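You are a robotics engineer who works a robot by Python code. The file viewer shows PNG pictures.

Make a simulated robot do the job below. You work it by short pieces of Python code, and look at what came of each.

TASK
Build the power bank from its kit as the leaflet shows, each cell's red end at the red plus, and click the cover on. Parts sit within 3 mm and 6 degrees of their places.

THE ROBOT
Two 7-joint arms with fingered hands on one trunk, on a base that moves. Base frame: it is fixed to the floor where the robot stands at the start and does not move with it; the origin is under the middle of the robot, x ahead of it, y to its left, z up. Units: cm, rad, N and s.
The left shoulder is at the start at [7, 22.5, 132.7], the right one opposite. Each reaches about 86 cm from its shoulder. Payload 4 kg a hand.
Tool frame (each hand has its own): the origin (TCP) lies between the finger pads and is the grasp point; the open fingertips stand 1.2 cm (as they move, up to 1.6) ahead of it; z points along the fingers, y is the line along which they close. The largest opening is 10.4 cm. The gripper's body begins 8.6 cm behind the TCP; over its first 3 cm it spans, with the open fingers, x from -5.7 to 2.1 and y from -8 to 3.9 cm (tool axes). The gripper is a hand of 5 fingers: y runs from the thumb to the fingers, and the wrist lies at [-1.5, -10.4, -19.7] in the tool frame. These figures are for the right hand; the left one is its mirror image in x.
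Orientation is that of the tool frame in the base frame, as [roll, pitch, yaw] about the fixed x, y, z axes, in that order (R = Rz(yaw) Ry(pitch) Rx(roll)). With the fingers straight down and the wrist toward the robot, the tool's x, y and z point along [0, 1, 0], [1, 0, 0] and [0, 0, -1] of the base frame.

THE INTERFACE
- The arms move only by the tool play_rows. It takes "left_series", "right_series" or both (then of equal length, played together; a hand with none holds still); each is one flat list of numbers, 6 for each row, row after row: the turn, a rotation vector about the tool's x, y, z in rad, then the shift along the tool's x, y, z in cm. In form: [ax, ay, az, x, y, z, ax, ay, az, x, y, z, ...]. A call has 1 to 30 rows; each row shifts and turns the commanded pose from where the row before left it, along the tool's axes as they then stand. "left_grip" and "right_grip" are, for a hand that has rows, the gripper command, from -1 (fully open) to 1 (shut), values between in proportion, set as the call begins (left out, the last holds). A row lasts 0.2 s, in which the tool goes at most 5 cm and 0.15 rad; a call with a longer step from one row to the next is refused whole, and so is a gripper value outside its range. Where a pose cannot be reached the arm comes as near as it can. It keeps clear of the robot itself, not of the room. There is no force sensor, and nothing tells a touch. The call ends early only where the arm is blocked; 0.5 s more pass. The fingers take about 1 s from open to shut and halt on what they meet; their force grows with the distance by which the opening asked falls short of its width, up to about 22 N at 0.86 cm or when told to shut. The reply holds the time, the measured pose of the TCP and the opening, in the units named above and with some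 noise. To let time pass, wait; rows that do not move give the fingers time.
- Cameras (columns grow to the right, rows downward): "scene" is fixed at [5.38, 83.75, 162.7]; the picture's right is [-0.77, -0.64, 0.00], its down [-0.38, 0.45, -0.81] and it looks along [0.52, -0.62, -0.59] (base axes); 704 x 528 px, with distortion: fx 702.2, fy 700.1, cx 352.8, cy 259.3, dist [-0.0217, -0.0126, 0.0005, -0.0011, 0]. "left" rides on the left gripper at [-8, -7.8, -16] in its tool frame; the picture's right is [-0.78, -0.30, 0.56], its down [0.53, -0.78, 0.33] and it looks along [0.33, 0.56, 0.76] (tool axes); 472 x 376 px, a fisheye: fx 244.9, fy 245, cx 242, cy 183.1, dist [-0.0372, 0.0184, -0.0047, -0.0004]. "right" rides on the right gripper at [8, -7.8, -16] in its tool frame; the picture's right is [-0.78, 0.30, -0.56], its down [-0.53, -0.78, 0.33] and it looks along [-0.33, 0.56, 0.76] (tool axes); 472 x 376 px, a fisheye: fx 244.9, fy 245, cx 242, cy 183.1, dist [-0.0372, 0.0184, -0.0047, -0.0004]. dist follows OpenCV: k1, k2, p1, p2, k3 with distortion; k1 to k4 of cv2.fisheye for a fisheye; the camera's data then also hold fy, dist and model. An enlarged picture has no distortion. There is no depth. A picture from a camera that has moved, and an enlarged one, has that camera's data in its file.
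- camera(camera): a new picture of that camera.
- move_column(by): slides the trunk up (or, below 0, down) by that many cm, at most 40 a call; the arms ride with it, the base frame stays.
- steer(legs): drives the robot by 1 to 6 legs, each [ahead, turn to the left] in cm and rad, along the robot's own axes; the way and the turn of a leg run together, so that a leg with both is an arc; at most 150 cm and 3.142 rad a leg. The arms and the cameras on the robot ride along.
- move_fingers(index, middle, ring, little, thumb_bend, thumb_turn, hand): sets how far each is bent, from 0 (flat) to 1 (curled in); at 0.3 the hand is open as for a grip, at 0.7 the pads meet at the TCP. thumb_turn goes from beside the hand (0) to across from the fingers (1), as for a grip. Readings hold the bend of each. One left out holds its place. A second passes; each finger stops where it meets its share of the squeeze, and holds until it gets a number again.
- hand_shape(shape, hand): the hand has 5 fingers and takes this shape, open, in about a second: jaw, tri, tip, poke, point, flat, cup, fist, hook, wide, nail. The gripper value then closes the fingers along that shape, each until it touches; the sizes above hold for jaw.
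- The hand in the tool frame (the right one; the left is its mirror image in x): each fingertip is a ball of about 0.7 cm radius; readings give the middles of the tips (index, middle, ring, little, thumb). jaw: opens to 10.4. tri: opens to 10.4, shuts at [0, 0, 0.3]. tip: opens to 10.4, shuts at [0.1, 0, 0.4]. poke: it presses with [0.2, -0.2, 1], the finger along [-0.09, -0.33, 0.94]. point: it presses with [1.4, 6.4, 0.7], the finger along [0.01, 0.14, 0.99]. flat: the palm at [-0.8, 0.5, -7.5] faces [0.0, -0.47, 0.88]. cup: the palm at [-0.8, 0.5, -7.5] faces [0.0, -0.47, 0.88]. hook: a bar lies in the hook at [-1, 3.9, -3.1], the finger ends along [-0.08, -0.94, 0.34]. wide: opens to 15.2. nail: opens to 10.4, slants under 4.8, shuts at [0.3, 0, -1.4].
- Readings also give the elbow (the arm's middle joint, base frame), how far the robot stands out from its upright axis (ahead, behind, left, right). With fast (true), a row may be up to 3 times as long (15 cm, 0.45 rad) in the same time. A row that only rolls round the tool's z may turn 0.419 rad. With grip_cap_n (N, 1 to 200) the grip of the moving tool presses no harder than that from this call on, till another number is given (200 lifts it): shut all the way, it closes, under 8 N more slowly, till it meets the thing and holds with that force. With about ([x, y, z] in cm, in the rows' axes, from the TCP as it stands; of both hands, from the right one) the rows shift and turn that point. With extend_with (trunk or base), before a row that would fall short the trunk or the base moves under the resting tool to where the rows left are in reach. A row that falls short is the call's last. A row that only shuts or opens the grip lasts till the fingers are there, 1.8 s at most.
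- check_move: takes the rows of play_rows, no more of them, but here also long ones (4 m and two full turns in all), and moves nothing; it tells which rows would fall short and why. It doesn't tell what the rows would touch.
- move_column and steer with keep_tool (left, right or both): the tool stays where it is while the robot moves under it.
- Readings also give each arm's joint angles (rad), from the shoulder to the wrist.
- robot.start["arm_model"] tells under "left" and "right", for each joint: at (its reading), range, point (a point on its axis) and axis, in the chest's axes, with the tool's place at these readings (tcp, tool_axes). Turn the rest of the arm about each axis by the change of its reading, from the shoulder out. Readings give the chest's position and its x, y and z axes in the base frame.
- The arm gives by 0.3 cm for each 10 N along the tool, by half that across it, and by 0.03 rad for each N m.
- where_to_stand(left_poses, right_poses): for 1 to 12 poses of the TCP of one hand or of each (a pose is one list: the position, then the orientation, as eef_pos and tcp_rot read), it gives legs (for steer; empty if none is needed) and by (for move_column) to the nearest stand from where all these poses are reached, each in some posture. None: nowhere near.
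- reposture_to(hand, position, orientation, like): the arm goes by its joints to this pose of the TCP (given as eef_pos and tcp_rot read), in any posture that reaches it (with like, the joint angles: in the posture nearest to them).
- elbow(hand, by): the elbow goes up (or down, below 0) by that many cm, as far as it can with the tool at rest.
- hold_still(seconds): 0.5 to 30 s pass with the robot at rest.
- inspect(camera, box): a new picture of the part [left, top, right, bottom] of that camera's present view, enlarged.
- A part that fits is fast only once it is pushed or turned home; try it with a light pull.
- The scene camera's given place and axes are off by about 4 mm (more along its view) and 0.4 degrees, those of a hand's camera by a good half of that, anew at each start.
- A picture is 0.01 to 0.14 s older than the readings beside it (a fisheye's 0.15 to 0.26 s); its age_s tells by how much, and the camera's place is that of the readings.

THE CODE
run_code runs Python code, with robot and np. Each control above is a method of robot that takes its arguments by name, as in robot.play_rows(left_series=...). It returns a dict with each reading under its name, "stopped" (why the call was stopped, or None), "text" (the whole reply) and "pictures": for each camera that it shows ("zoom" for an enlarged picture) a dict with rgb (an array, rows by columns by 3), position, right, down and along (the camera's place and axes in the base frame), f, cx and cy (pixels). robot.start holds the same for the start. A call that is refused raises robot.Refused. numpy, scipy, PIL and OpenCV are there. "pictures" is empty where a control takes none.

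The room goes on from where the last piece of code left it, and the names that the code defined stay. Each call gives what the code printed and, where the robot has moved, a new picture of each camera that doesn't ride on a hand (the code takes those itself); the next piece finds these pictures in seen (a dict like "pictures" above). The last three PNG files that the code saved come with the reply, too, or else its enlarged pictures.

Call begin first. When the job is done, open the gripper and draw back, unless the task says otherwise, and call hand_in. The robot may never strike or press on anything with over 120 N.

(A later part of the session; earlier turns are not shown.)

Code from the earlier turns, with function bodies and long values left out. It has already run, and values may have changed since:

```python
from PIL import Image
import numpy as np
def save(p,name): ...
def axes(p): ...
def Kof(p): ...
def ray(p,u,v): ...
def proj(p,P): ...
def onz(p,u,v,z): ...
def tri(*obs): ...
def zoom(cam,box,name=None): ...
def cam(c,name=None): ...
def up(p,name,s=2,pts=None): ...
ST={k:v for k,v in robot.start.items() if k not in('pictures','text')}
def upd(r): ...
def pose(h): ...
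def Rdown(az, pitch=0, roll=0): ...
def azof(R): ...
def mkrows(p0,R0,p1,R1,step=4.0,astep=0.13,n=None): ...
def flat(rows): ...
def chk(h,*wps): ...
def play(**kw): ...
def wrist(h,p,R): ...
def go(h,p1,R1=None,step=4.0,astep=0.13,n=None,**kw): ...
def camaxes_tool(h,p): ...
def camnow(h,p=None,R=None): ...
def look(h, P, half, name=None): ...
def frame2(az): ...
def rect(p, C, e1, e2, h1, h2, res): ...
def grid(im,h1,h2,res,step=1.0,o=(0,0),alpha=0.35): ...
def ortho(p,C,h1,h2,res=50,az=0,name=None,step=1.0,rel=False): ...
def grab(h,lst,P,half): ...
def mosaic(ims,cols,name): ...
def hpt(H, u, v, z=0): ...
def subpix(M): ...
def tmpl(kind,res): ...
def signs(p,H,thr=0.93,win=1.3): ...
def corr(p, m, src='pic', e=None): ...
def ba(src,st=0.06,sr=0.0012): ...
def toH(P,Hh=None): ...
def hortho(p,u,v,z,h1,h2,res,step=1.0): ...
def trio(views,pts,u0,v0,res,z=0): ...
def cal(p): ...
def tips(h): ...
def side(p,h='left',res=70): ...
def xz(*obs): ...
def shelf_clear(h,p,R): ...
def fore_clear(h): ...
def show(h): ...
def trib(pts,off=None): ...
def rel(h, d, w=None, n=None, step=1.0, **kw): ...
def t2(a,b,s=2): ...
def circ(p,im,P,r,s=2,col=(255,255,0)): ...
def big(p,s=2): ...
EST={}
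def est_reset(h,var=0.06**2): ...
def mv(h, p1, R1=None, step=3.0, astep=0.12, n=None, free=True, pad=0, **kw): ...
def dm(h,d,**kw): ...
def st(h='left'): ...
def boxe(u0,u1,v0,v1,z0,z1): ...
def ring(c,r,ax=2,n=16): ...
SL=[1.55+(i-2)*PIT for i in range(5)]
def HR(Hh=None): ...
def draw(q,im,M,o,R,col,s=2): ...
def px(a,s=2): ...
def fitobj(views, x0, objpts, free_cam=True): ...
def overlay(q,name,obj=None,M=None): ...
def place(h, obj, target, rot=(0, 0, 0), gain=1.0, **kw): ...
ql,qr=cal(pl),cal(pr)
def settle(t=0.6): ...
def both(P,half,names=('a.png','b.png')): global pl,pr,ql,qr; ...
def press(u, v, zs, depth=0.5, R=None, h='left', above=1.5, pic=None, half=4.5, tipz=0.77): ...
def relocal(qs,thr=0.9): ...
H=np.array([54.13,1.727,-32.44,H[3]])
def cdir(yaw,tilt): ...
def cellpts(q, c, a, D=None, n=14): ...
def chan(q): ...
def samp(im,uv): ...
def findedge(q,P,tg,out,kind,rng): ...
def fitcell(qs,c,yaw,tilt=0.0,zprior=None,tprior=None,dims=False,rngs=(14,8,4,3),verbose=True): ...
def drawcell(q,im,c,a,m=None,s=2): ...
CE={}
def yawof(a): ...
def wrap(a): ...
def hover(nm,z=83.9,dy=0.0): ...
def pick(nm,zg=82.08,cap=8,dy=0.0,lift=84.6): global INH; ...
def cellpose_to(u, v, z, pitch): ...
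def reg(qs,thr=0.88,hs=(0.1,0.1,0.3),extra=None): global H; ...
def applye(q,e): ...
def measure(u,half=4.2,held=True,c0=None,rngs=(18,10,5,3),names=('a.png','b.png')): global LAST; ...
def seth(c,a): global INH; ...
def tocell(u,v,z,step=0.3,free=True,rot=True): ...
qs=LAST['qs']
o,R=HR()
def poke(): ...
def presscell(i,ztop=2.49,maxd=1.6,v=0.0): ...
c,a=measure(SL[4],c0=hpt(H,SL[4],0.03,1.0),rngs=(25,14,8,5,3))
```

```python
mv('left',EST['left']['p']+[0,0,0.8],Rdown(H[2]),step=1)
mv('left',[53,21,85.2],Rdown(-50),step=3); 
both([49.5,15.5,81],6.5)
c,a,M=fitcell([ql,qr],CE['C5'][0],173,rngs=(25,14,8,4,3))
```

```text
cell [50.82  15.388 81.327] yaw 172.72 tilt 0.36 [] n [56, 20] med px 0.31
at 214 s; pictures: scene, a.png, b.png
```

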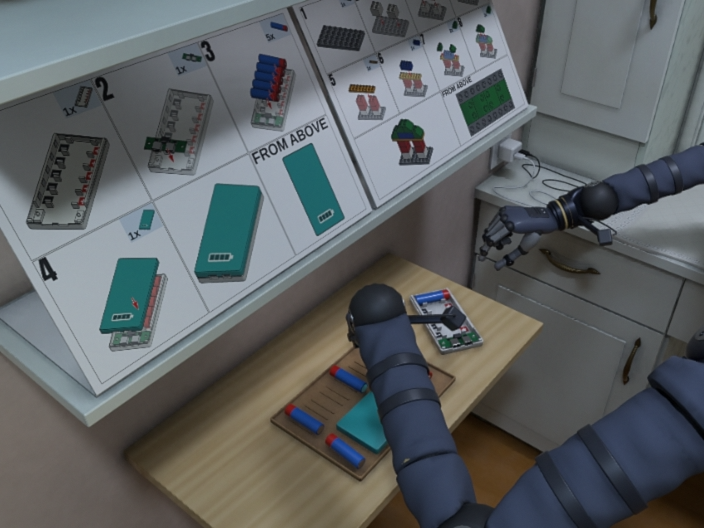

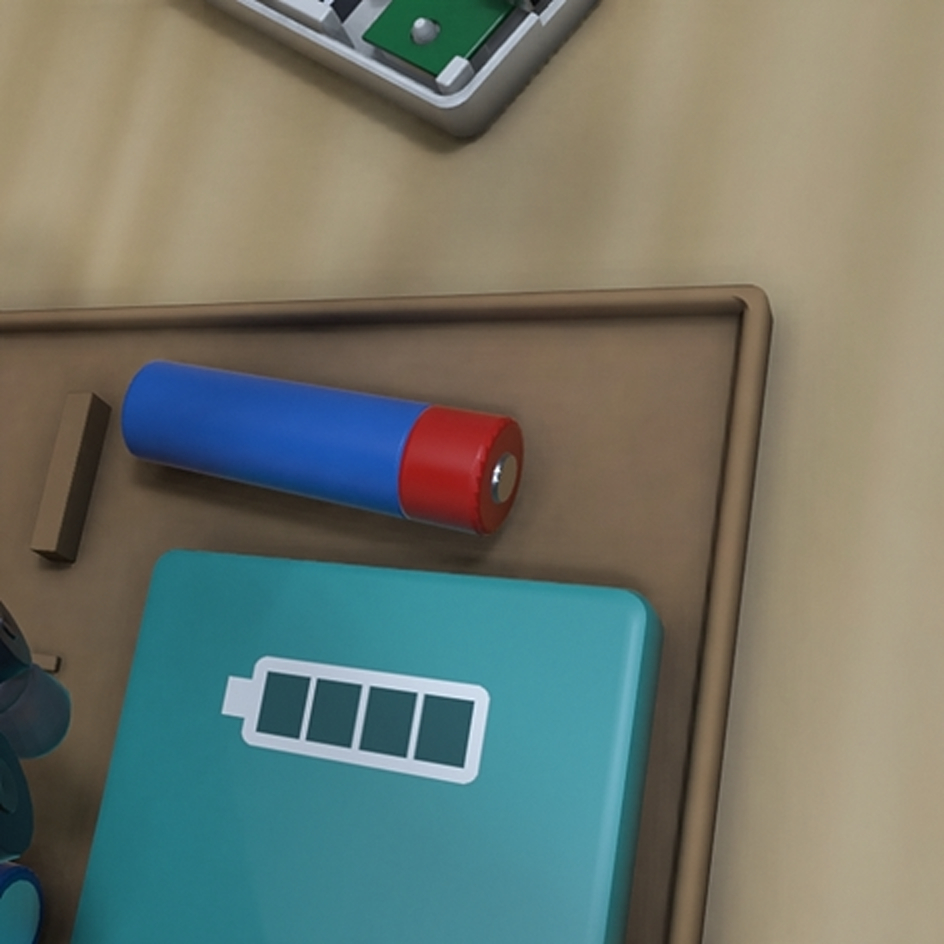

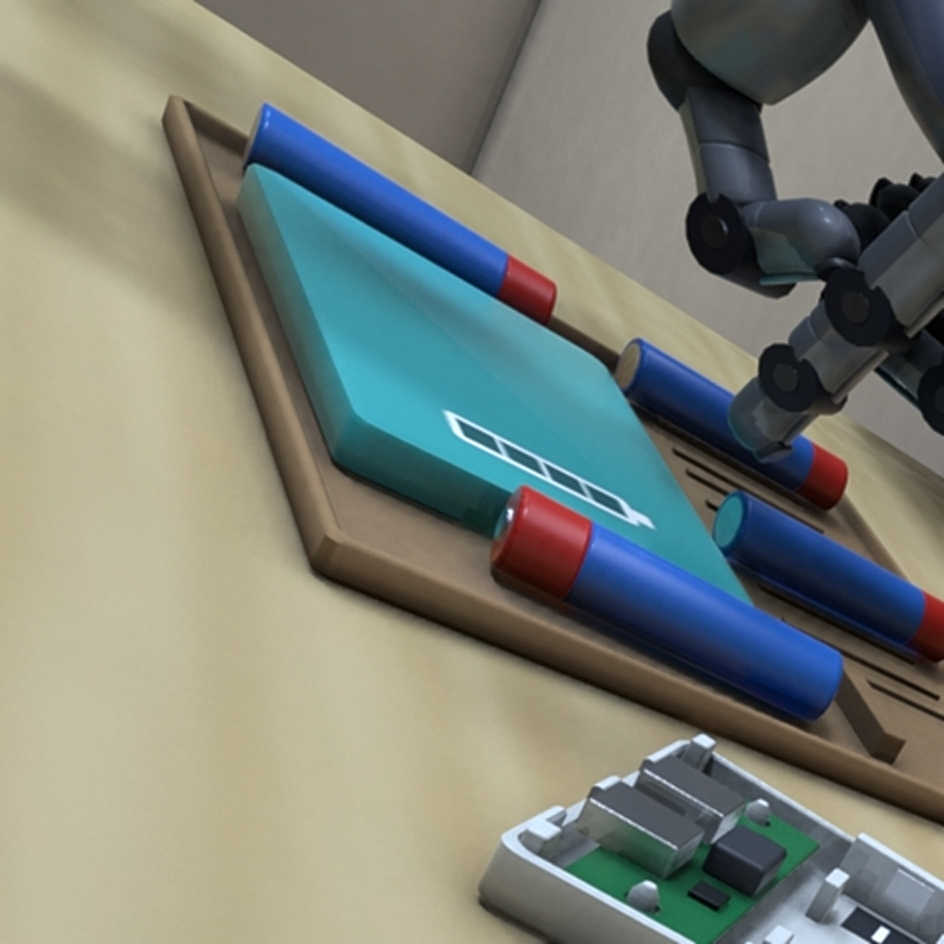

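```python
CE['C5']=(c,a)
print('rim corner',t2((755,296),(333,537)))
print('icon nub',t2((228,677),(654,527)),t2((222,714),(648,517)))
print('icon corner',t2((471,780),(444,411)))
print('cover corner',t2((638,596),(355,419)))
print('rail top',t2((93,393),(886,738)))
ortho(ql,[50,15.5,81.6],6,4,80,name='a.png',step=1)
```

```text
rim corner (array([44.907, 12.518, 80.778]), [0.12, 0.12])
icon nub (array([51.277, 19.505, 81.57 ]), [0.13, 0.13]) (array([51.262, 20.094, 81.545]), [0.14, 0.14])
icon corner (array([47.315, 20.303, 81.528]), [0.11, 0.11])
cover corner (array([45.584, 17.364, 81.416]), [0.06, 0.06])
rail top (array([55.742, 14.493, 80.887]), [0.14, 0.14])
at 214 s; pictures: a.png
```

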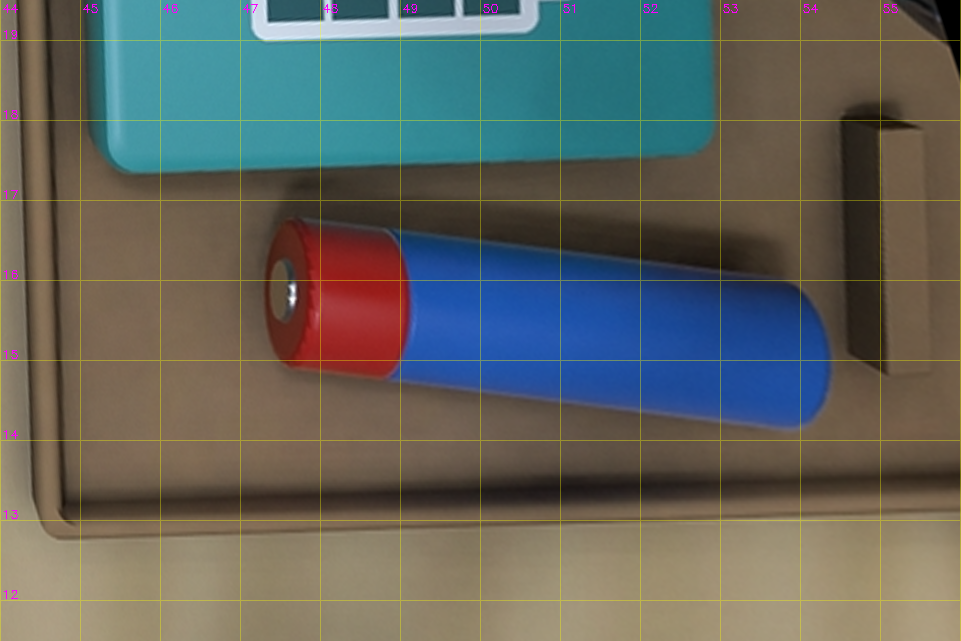

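```python
c,a=CE['C5']; az=wrap(yawof(a)+90); R=Rdown(az,-15); yv=Rdown(az)[:,1]
f=np.array(ST['left_fingertips'][0]); off=R@f
B=np.array([c[0],c[1],81.3])-0.35*yv
mv('left',B+[0,0,3.0]-off,R,step=2,pad=1); show('left')
mv('left',B+[0,0,1.9]-off,R,step=0.5,pad=2)
mv('left',B+[0,0,1.45]-off,R,step=0.15,pad=1,free=False); st()
mv('left',B+1.5*yv+[0,0,1.43]-off,R,step=0.15,pad=3,free=False); st()
mv('left',B+1.5*yv+[0,0,3.6]-off,R,step=0.4,pad=1)
settle(1.0); both([50.5,15,81],5.5)
c,a,M=fitcell([ql],c+0.75*yv,173,zprior=(81.3,0.005),tprior=(0,0.1),rngs=(35,25,14,8,4,3))
```

```text
left [51.36 15.64 84.73] az -97.36 z [-0.039 -0.255 -0.966] w 0.0 elbow [26.01, 41.17, 96.0] q [0.712, 0.634, -0.609, 1.449, 1.723, -1.489, -1.234] clr 4.8 5.4 t 216.2
est [51.172 15.78  82.986] az -97.28 res [-0.002 -0.02   0.094] rot [2.875, -0.001, -0.118] w 0.0 idx [-0.15  0.15  0.33] th [-0.62 -0.21 -4.08]
est [50.982 14.292 82.966] az -97.28 res [ 0.038 -0.132  0.054] rot [2.876, 0.002, -0.121] w 0.0 idx [-0.15  0.15  0.33] th [-0.62 -0.21 -4.08]
cell [50.719 14.434 81.3  ] yaw 172.85 tilt 0.14 [] n [48] med px 0.24
at 225 s; pictures: scene, a.png, b.png
```

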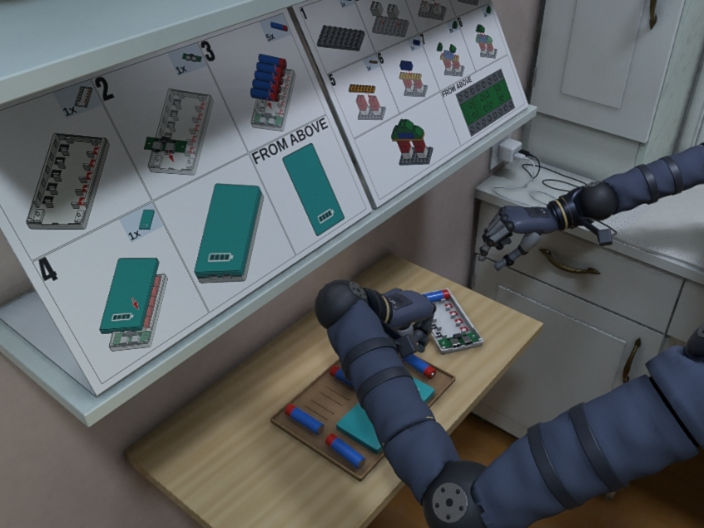

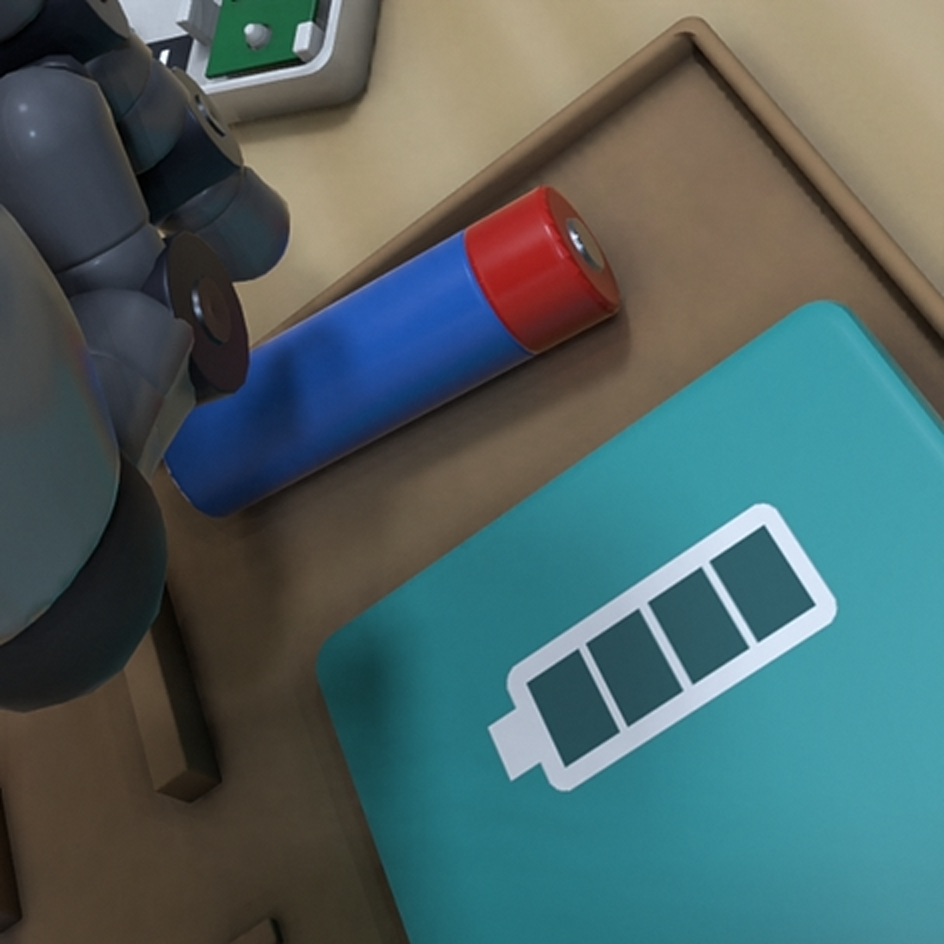

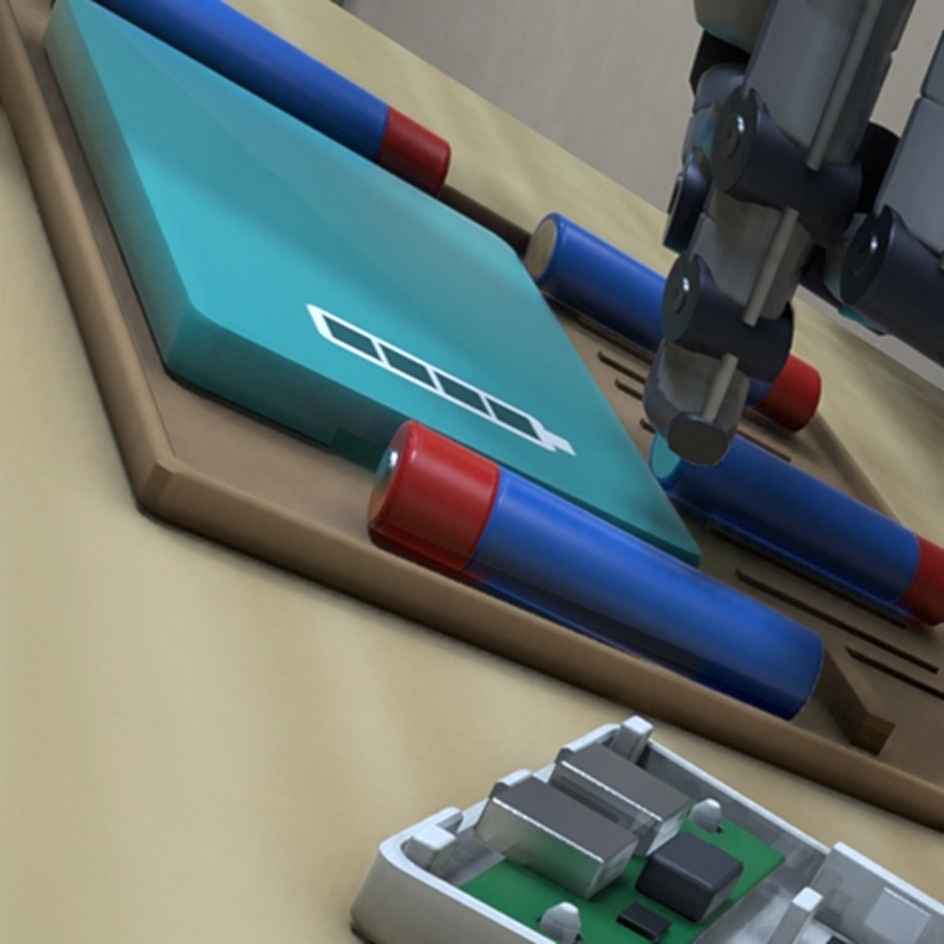

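```python
CE['C5']=(c,a)
def tipshape(g=0.48):
    upd(robot.hand_shape(shape='tip',hand='left')); play(left_series=[0]*12,left_grip=g); st()
def pick(nm,zg=82.08,cap=8,dy=0.0,lift=84.6,pitch=0,stereo=True):
    c,a=CE[nm]; az=wrap(yawof(a)+90); R=Rdown(az,pitch); P=np.array([c[0],c[1],81.3])+0.03*a+dy*R[:,1]-R[:,2]*(zg-81.3)
    mv('left',P+[0,0,1.3],R,step=0.8,pad=2)
    mv('left',P,R,step=0.4,pad=2); st()
    r=play(left_series=[0]*6,left_grip=1.0,grip_cap_n=cap); settle(0.6); st()
    mv('left',P+[0,0,0.6],R,step=0.3)
    mv('left',[P[0],P[1],lift],R,step=0.7); settle(); st()
    Pn=pose('left')[0]
    qs=[cal(look('left',Pn+[0,0,-0.7],5.0))]+([cal(look('right',Pn+[0,0,-0.7],5.5))] if stereo else [])
    kw={} if stereo else dict(zprior=(81.3+lift-P[2],0.03),tprior=(0,1))
    c2,a2,M=fitcell(qs,c+[0,0,lift-P[2]],yawof(a),rngs=(25,14,8,4,3),**kw)
    for k,(qq,n) in enumerate(zip(qs,('a.png','b.png'))):
        im=big(qq); drawcell(qq,im,c2,a2,M[k]); Image.fromarray(im).save(n)
    seth(c2,a2)
mv('left',[51,14.4,85.2],Rdown(-97.2),step=1)
tipshape()
q=hover('C5')
pick('C5',zg=82.12,pitch=-4)
```

```text
est [51.023 14.304 85.094] az -97.27 res [ 0.05 -0.21 -0.23] rot [-3.137, 0.0, -0.127] w 2.47 idx [-0.08  1.57  0.3 ] th [ 0.01 -1.67  0.18]
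left [50.78 14.5  83.89] az -97.28 z [ 0.001  0.005 -1.   ] w 2.82 elbow [27.73, 40.21, 97.19] q [0.789, 0.616, -0.738, 1.573, 1.497, -1.506, -1.038] clr 2.3 3.1 t 229.6
cell [50.881 14.474 81.3  ] yaw 173.06 tilt 0.04 [] n [39] med px 0.14
est [50.859 14.538 82.126] az -96.88 res [0.002 0.016 0.032] rot [3.065, 0.003, -0.119] w 2.82 idx [0.04 1.92 0.41] th [ 0.04 -2.02  0.28]
est [50.859 14.538 82.126] az -96.88 res [0.002 0.016 0.032] rot [3.065, 0.003, -0.119] w 1.6 idx [0.03 1.36 0.36] th [ 0.03 -1.28  0.23]
est [50.845 14.572 84.637] az -96.92 res [-0.058  0.166  0.16 ] rot [3.069, -0.003, -0.12] w 0.01 idx [-0.18  0.5   0.43] th [ 0.01 -0.73  0.36]
cell [53.192 11.918 84.453] yaw 241.95 tilt 12.27 [] n [0, 17] med px 0.16
in hand (array([2.649, 2.333, 0.353]), array([-0.352,  0.924, -0.148]))
at 236 s; pictures: scene, a.png, b.png
```

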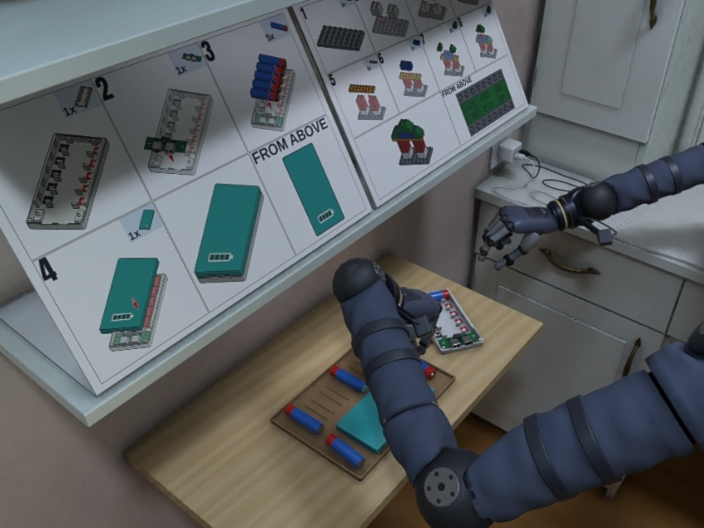

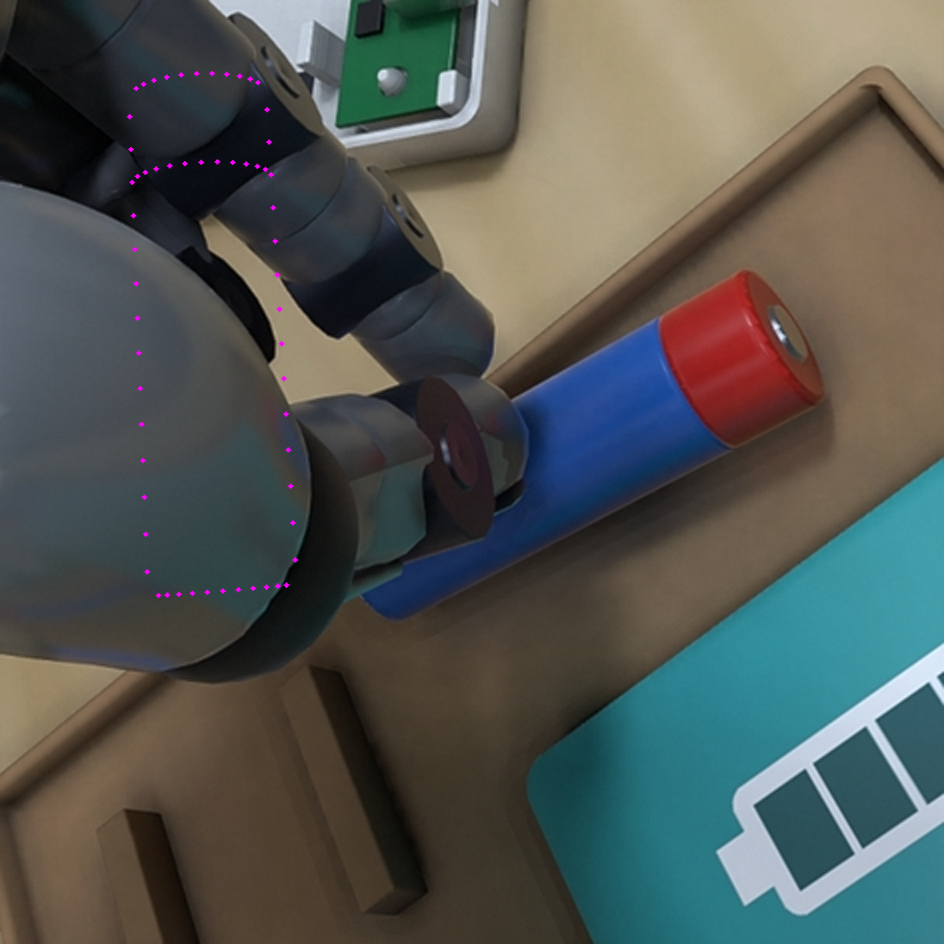

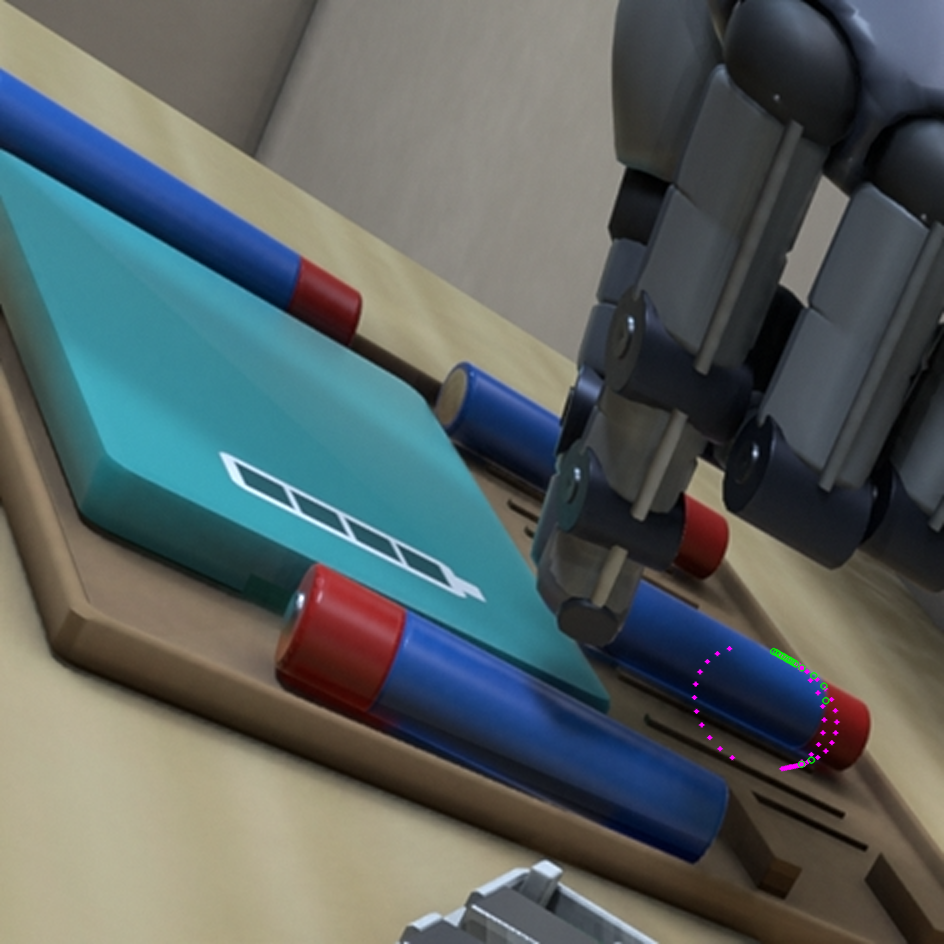

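```python
play(left_series=[0]*12,left_grip=0.54); settle(); st()
q=hover('C5')
pick('C5',zg=81.88,pitch=-7,dy=0.05)
```

```text
est [50.845 14.572 84.637] az -96.92 res [-0.058  0.166  0.16 ] rot [3.069, -0.003, -0.12] w 2.29 idx [0.02 1.91 0.46] th [ 0.   -2.01  0.27]
left [50.8  14.51 83.84] az -96.93 z [-0.002 -0.004 -1.   ] w 2.29 elbow [27.45, 40.38, 96.98] q [0.78, 0.618, -0.731, 1.571, 1.499, -1.501, -1.04] clr 2.4 3.2 t 239.4
cell [50.829 14.525 81.301] yaw 172.08 tilt 0.03 [] n [39] med px 0.17
est [50.778 14.575 81.895] az -97.90 res [-0.102  0.11   0.058] rot [3.021, -0.002, -0.137] w 2.29 idx [0.02 1.91 0.46] th [ 0.   -2.01  0.27]
est [50.778 14.575 81.895] az -97.90 res [-0.102  0.11   0.058] rot [3.021, -0.001, -0.138] w 1.44 idx [-0.16  1.55  0.42] th [ 0.03 -1.41  0.27]
est [50.811 14.543 84.619] az -97.88 res [ 0.038 -0.03   0.08 ] rot [3.019, -0.002, -0.138] w 1.43 idx [-0.16  1.55  0.42] th [ 0.03 -1.41  0.27]
cell [50.815 14.402 84.017] yaw 171.05 tilt 0.28 [] n [34, 22] med px 0.13
in hand (array([0.023, 0.065, 0.614]), array([-1.   , -0.018, -0.008]))
at 246 s; pictures: scene, a.png, b.png
```

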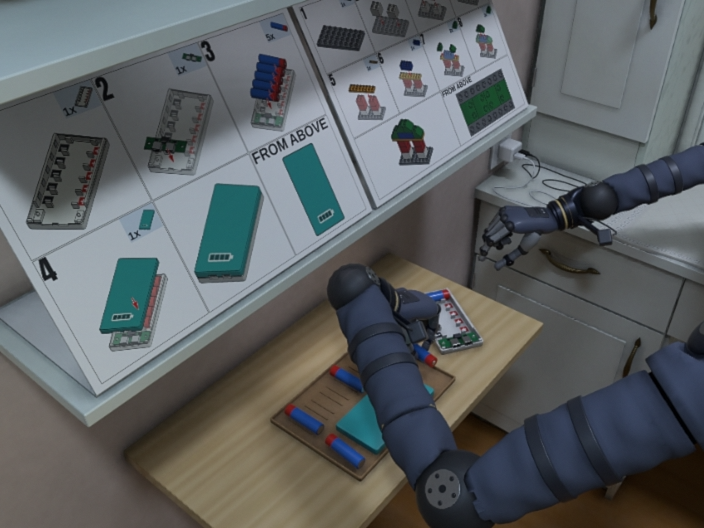

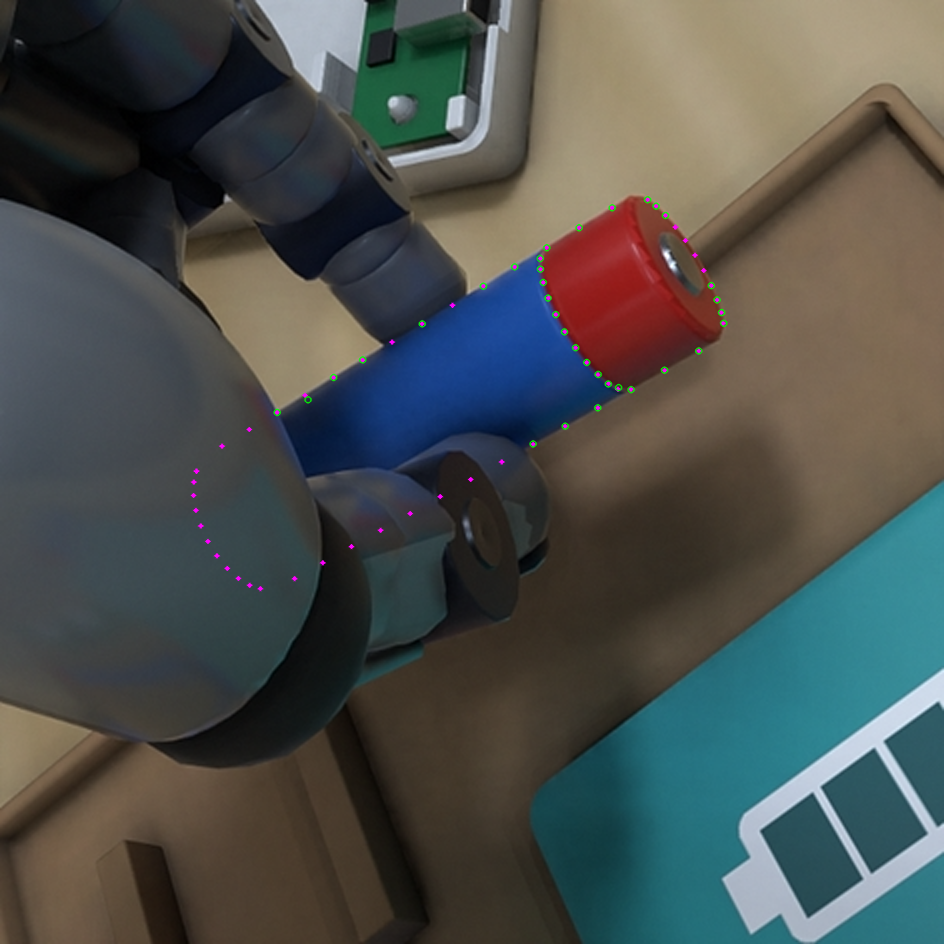

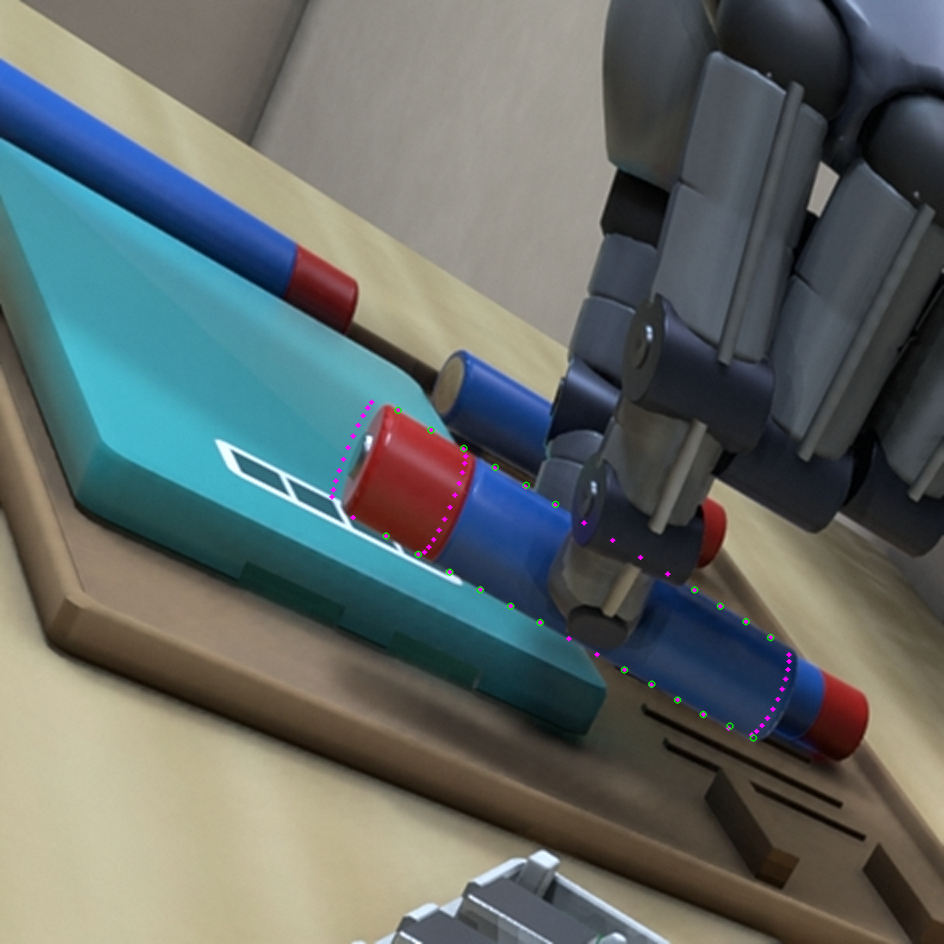

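```python
def approach(i,pitch,via=None):
    P,R=cellpose_to(SL[i],0.05,3.9,pitch)
    if via is not None:
        for Pv,Rv in via: mv('left',Pv,Rv,step=2,astep=0.1)
    mv('left',P,R,step=2,astep=0.08); show('left')
    P,R=cellpose_to(SL[i],0.05,2.6,pitch); mv('left',P,R,step=0.5); st()
    c,a=measure(SL[i],rngs=(20,12,6,3)); seth(c,a); return c,a
c,a=approach(3,-23)
```

```text
left [57.01 -0.17 84.72] az -31.25 z [ 0.33  -0.201 -0.922] w 1.26 elbow [21.59, 29.01, 86.8] q [0.417, 0.236, -0.63, 1.852, 0.26, -1.004, 0.225] clr 10.2 12.5 t 249.6
est [57.126 -0.07  83.392] az -31.26 res [ 0.047 -0.08   0.017] rot [2.745, -0.002, 1.024] w 1.17 idx [-0.15  1.37  0.42] th [ 0.09 -1.38  0.34]
signs [[(0, -1), (1, -1), (2, -1)], [(0, -1), (1, -1), (2, -1), (3, -1)]] dH [ 0.004 -0.016  0.011] cost 1.8
cell in H [3.866 0.088 2.495] yaw -0.59 red end up -0.60 n [20, 44]
in hand (array([0.07 , 0.091, 0.748]), array([-1.   , -0.029, -0.002]))
at 251 s; pictures: scene, a.png, b.png
```

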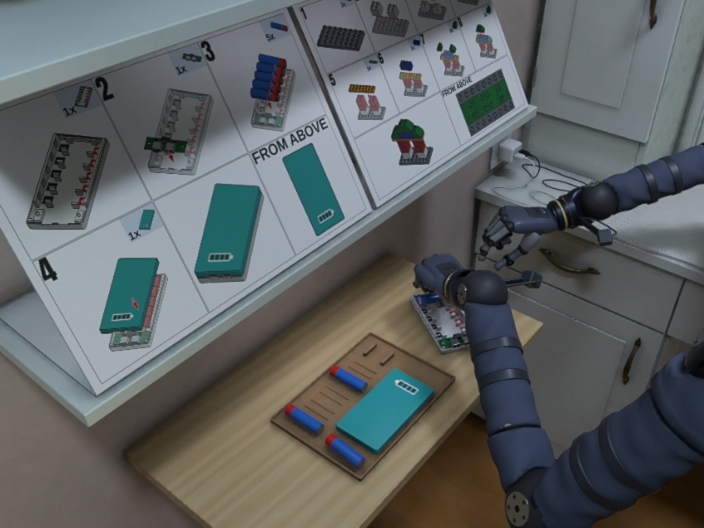

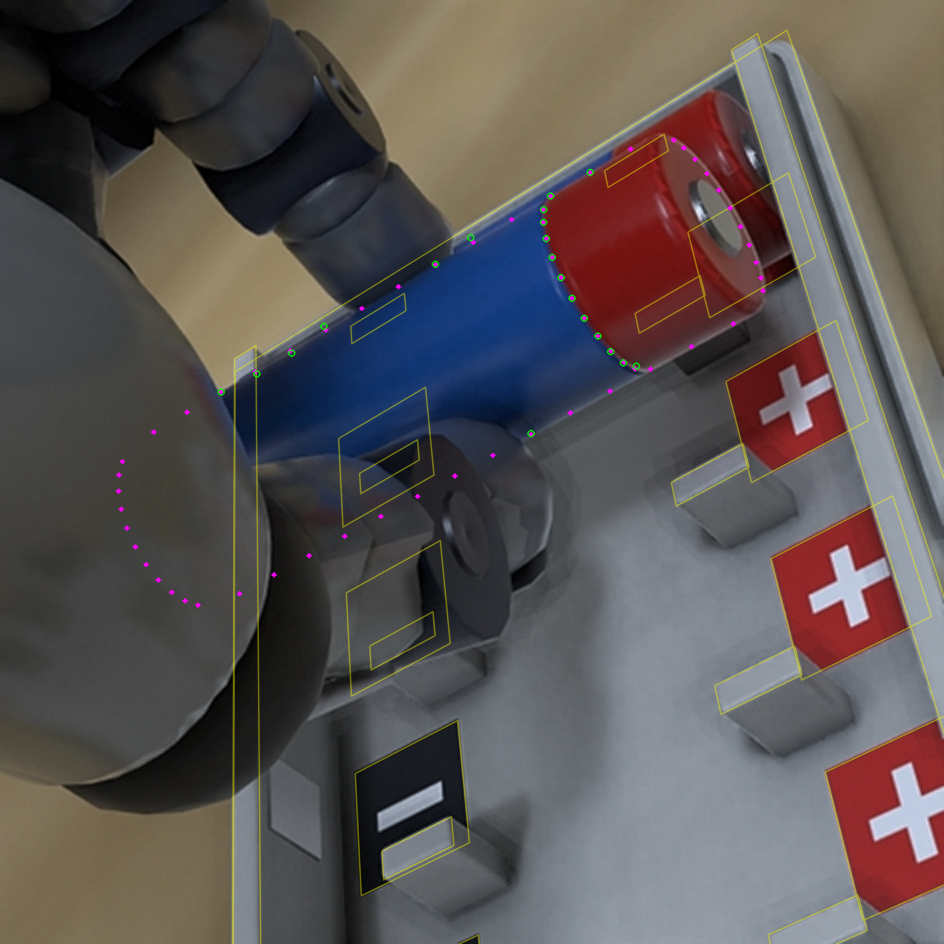

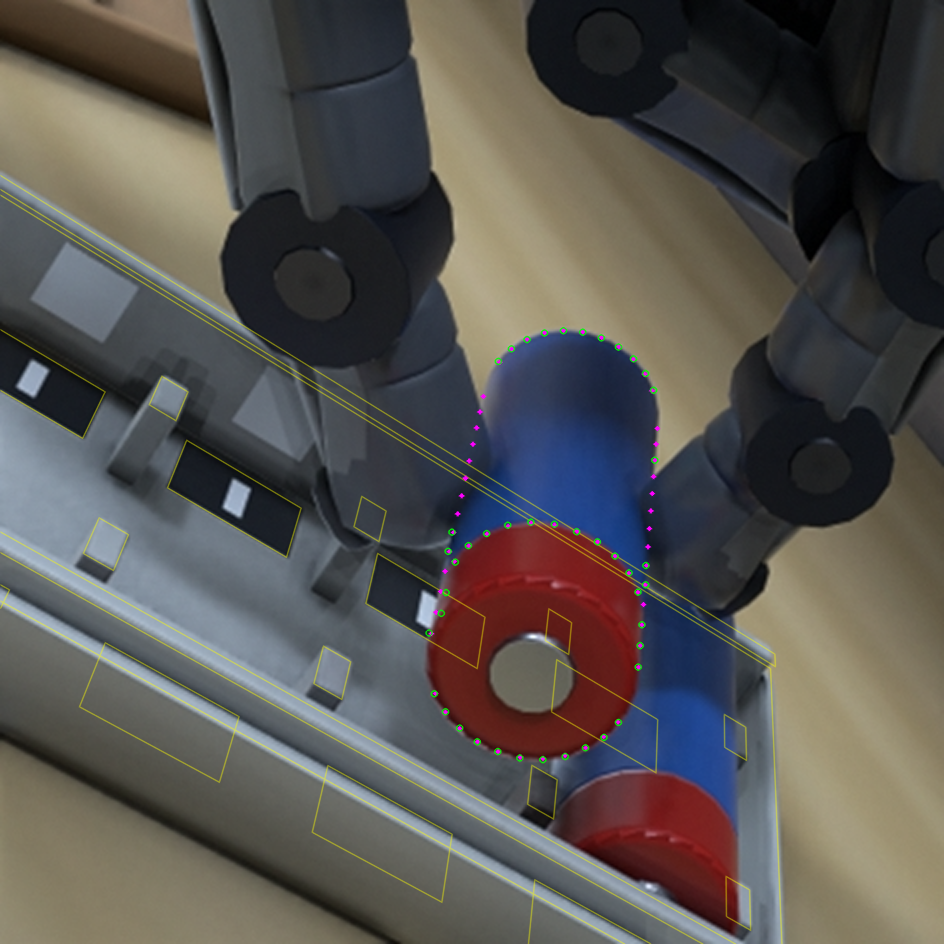

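```python
def insert(i,zend=1.56):
    tocell(SL[i],0.05,2.25,rot=False)
    for k in range(3):
        c,a=measure(SL[i],rngs=(10,5,3),names=()); seth(c,a); ch=toH(c)
        if abs(ch[1]-0.05)<0.05 and abs(ch[0]-SL[i])<0.1: break
        tocell(SL[i],0.05,2.22,rot=False)
    else:
        print('not aligned'); return False
    tocell(SL[i],0.05,zend,rot=False,step=0.15)
    c,a=measure(SL[i],rngs=(14,8,5,3)); return True
insert(3)
```

```text
est [57.02  -0.047 83.147] az -31.26 res [ 0.04   0.007 -0.337] rot [2.745, 0.0, 1.023] w 1.17 idx [-0.15  1.37  0.42] th [ 0.09 -1.38  0.34]
signs [[(0, -1), (1, -1), (2, -1)], [(0, -1), (1, -1), (2, -1)]] dH [-0.02 -0.02  0.01] cost 2.3
cell in H [3.719 0.024 2.217] yaw 0.77 red end up 0.35 n [15, 41]
in hand (array([0.017, 0.03 , 0.758]), array([-1.   , -0.001, -0.008]))
est [57.072 -0.049 82.49 ] az -31.26 res [-0.002  0.099  0.   ] rot [2.743, 0.0, 1.023] w 1.29 idx [-0.15  1.37  0.42] th [-0.11 -1.35  0.26]
signs [[(0, -1), (1, -1)], [(0, -1), (1, -1), (2, -1)]] dH [-0.007  0.016  0.016] cost 1.3
cell in H [3.749 0.051 1.672] yaw 0.57 red end up 0.24 n [15, 34]
at 255 s; pictures: scene, a.png, b.png
```

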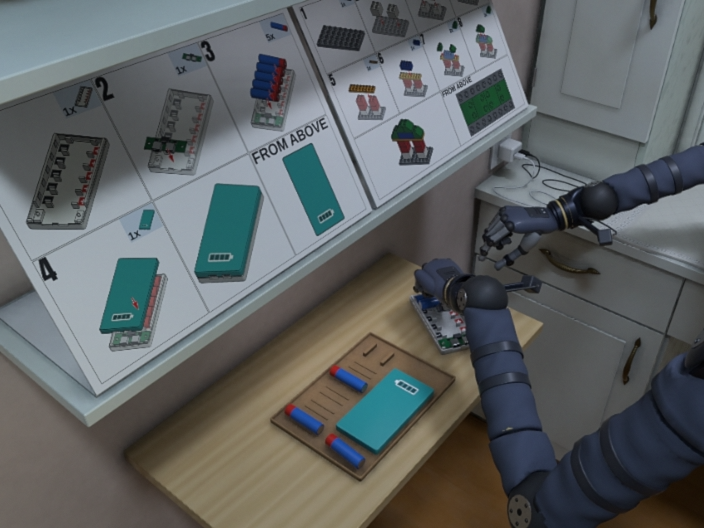

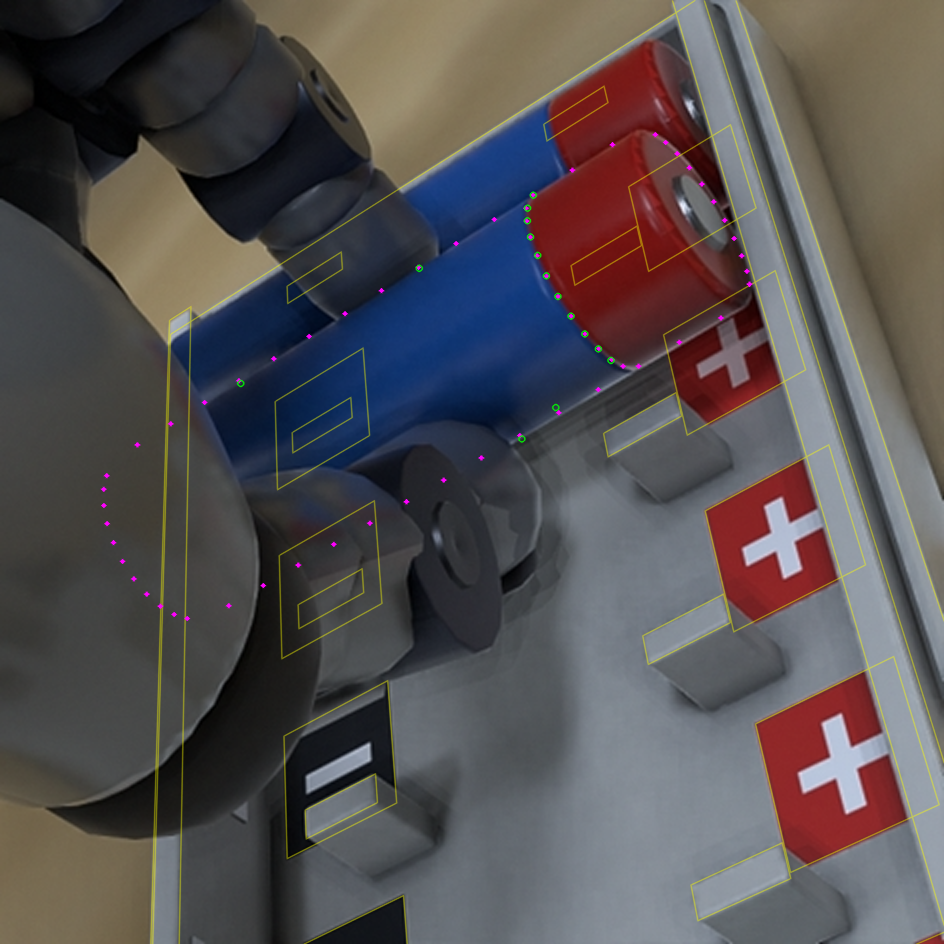

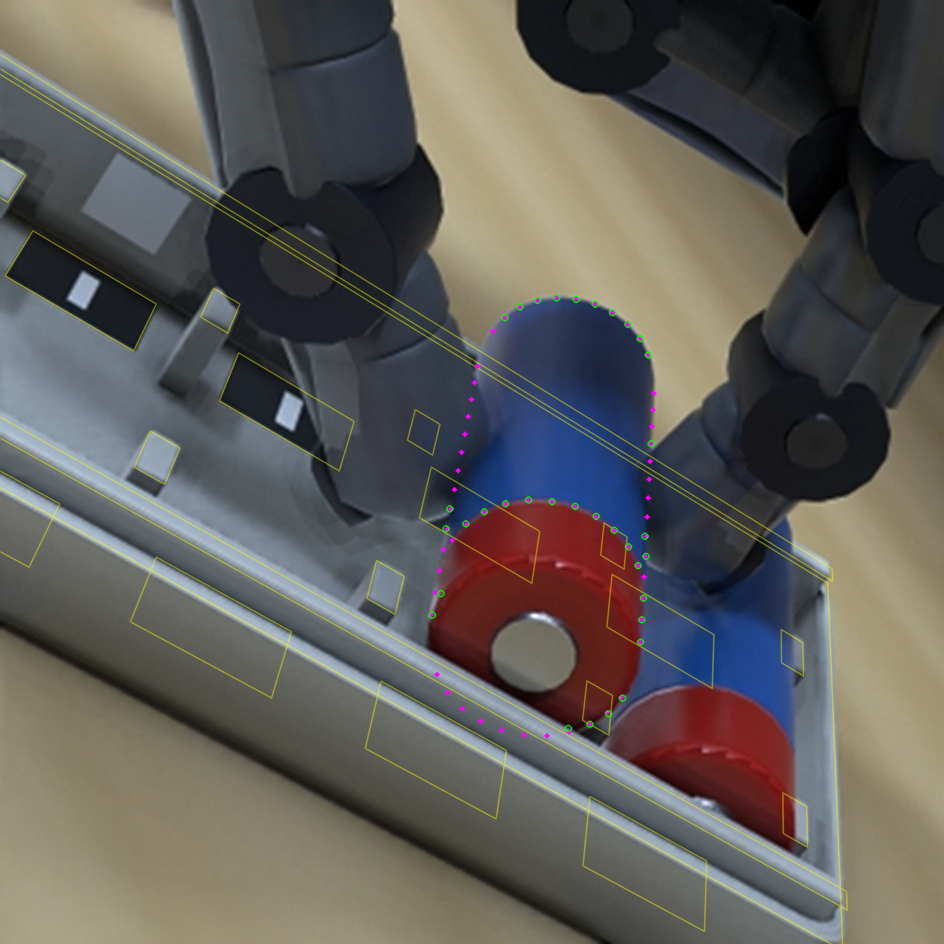

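```python
def release(i,g=0.55):
    r=play(left_series=[0]*12,left_grip=g); settle(0.5); st()
    dm('left',[0,0,0.6],step=0.3)
    dm('left',[0,0,2.2],step=0.6); st()
    c,a=measure(SL[i],c0=hpt(H,SL[i],0.05,1.6),rngs=(20,12,8,5,3)); return c,a
c,a=release(3)
```

```text
est [57.072 -0.049 82.49 ] az -31.26 res [-0.002  0.099  0.   ] rot [2.745, 0.0, 1.023] w 2.3 idx [-0.06  1.96  0.38] th [-0.05 -1.95  0.29]
est [57.094 -0.071 85.285] az -31.29 res [0.008 0.03  0.051] rot [2.745, 0.0, 1.025] w 2.3 idx [-0.06  1.96  0.38] th [-0.05 -1.95  0.29]
signs [[(0, -1), (1, 1), (1, -1), (2, 1), (2, -1)], [(0, -1), (1, -1), (2, -1)]] dH [0.003 0.064 0.048] cost 2.4
cell in H [3.745 0.028 1.678] yaw 0.18 red end up 0.54 n [15, 43]
at 262 s; pictures: scene, a.png, b.png
```

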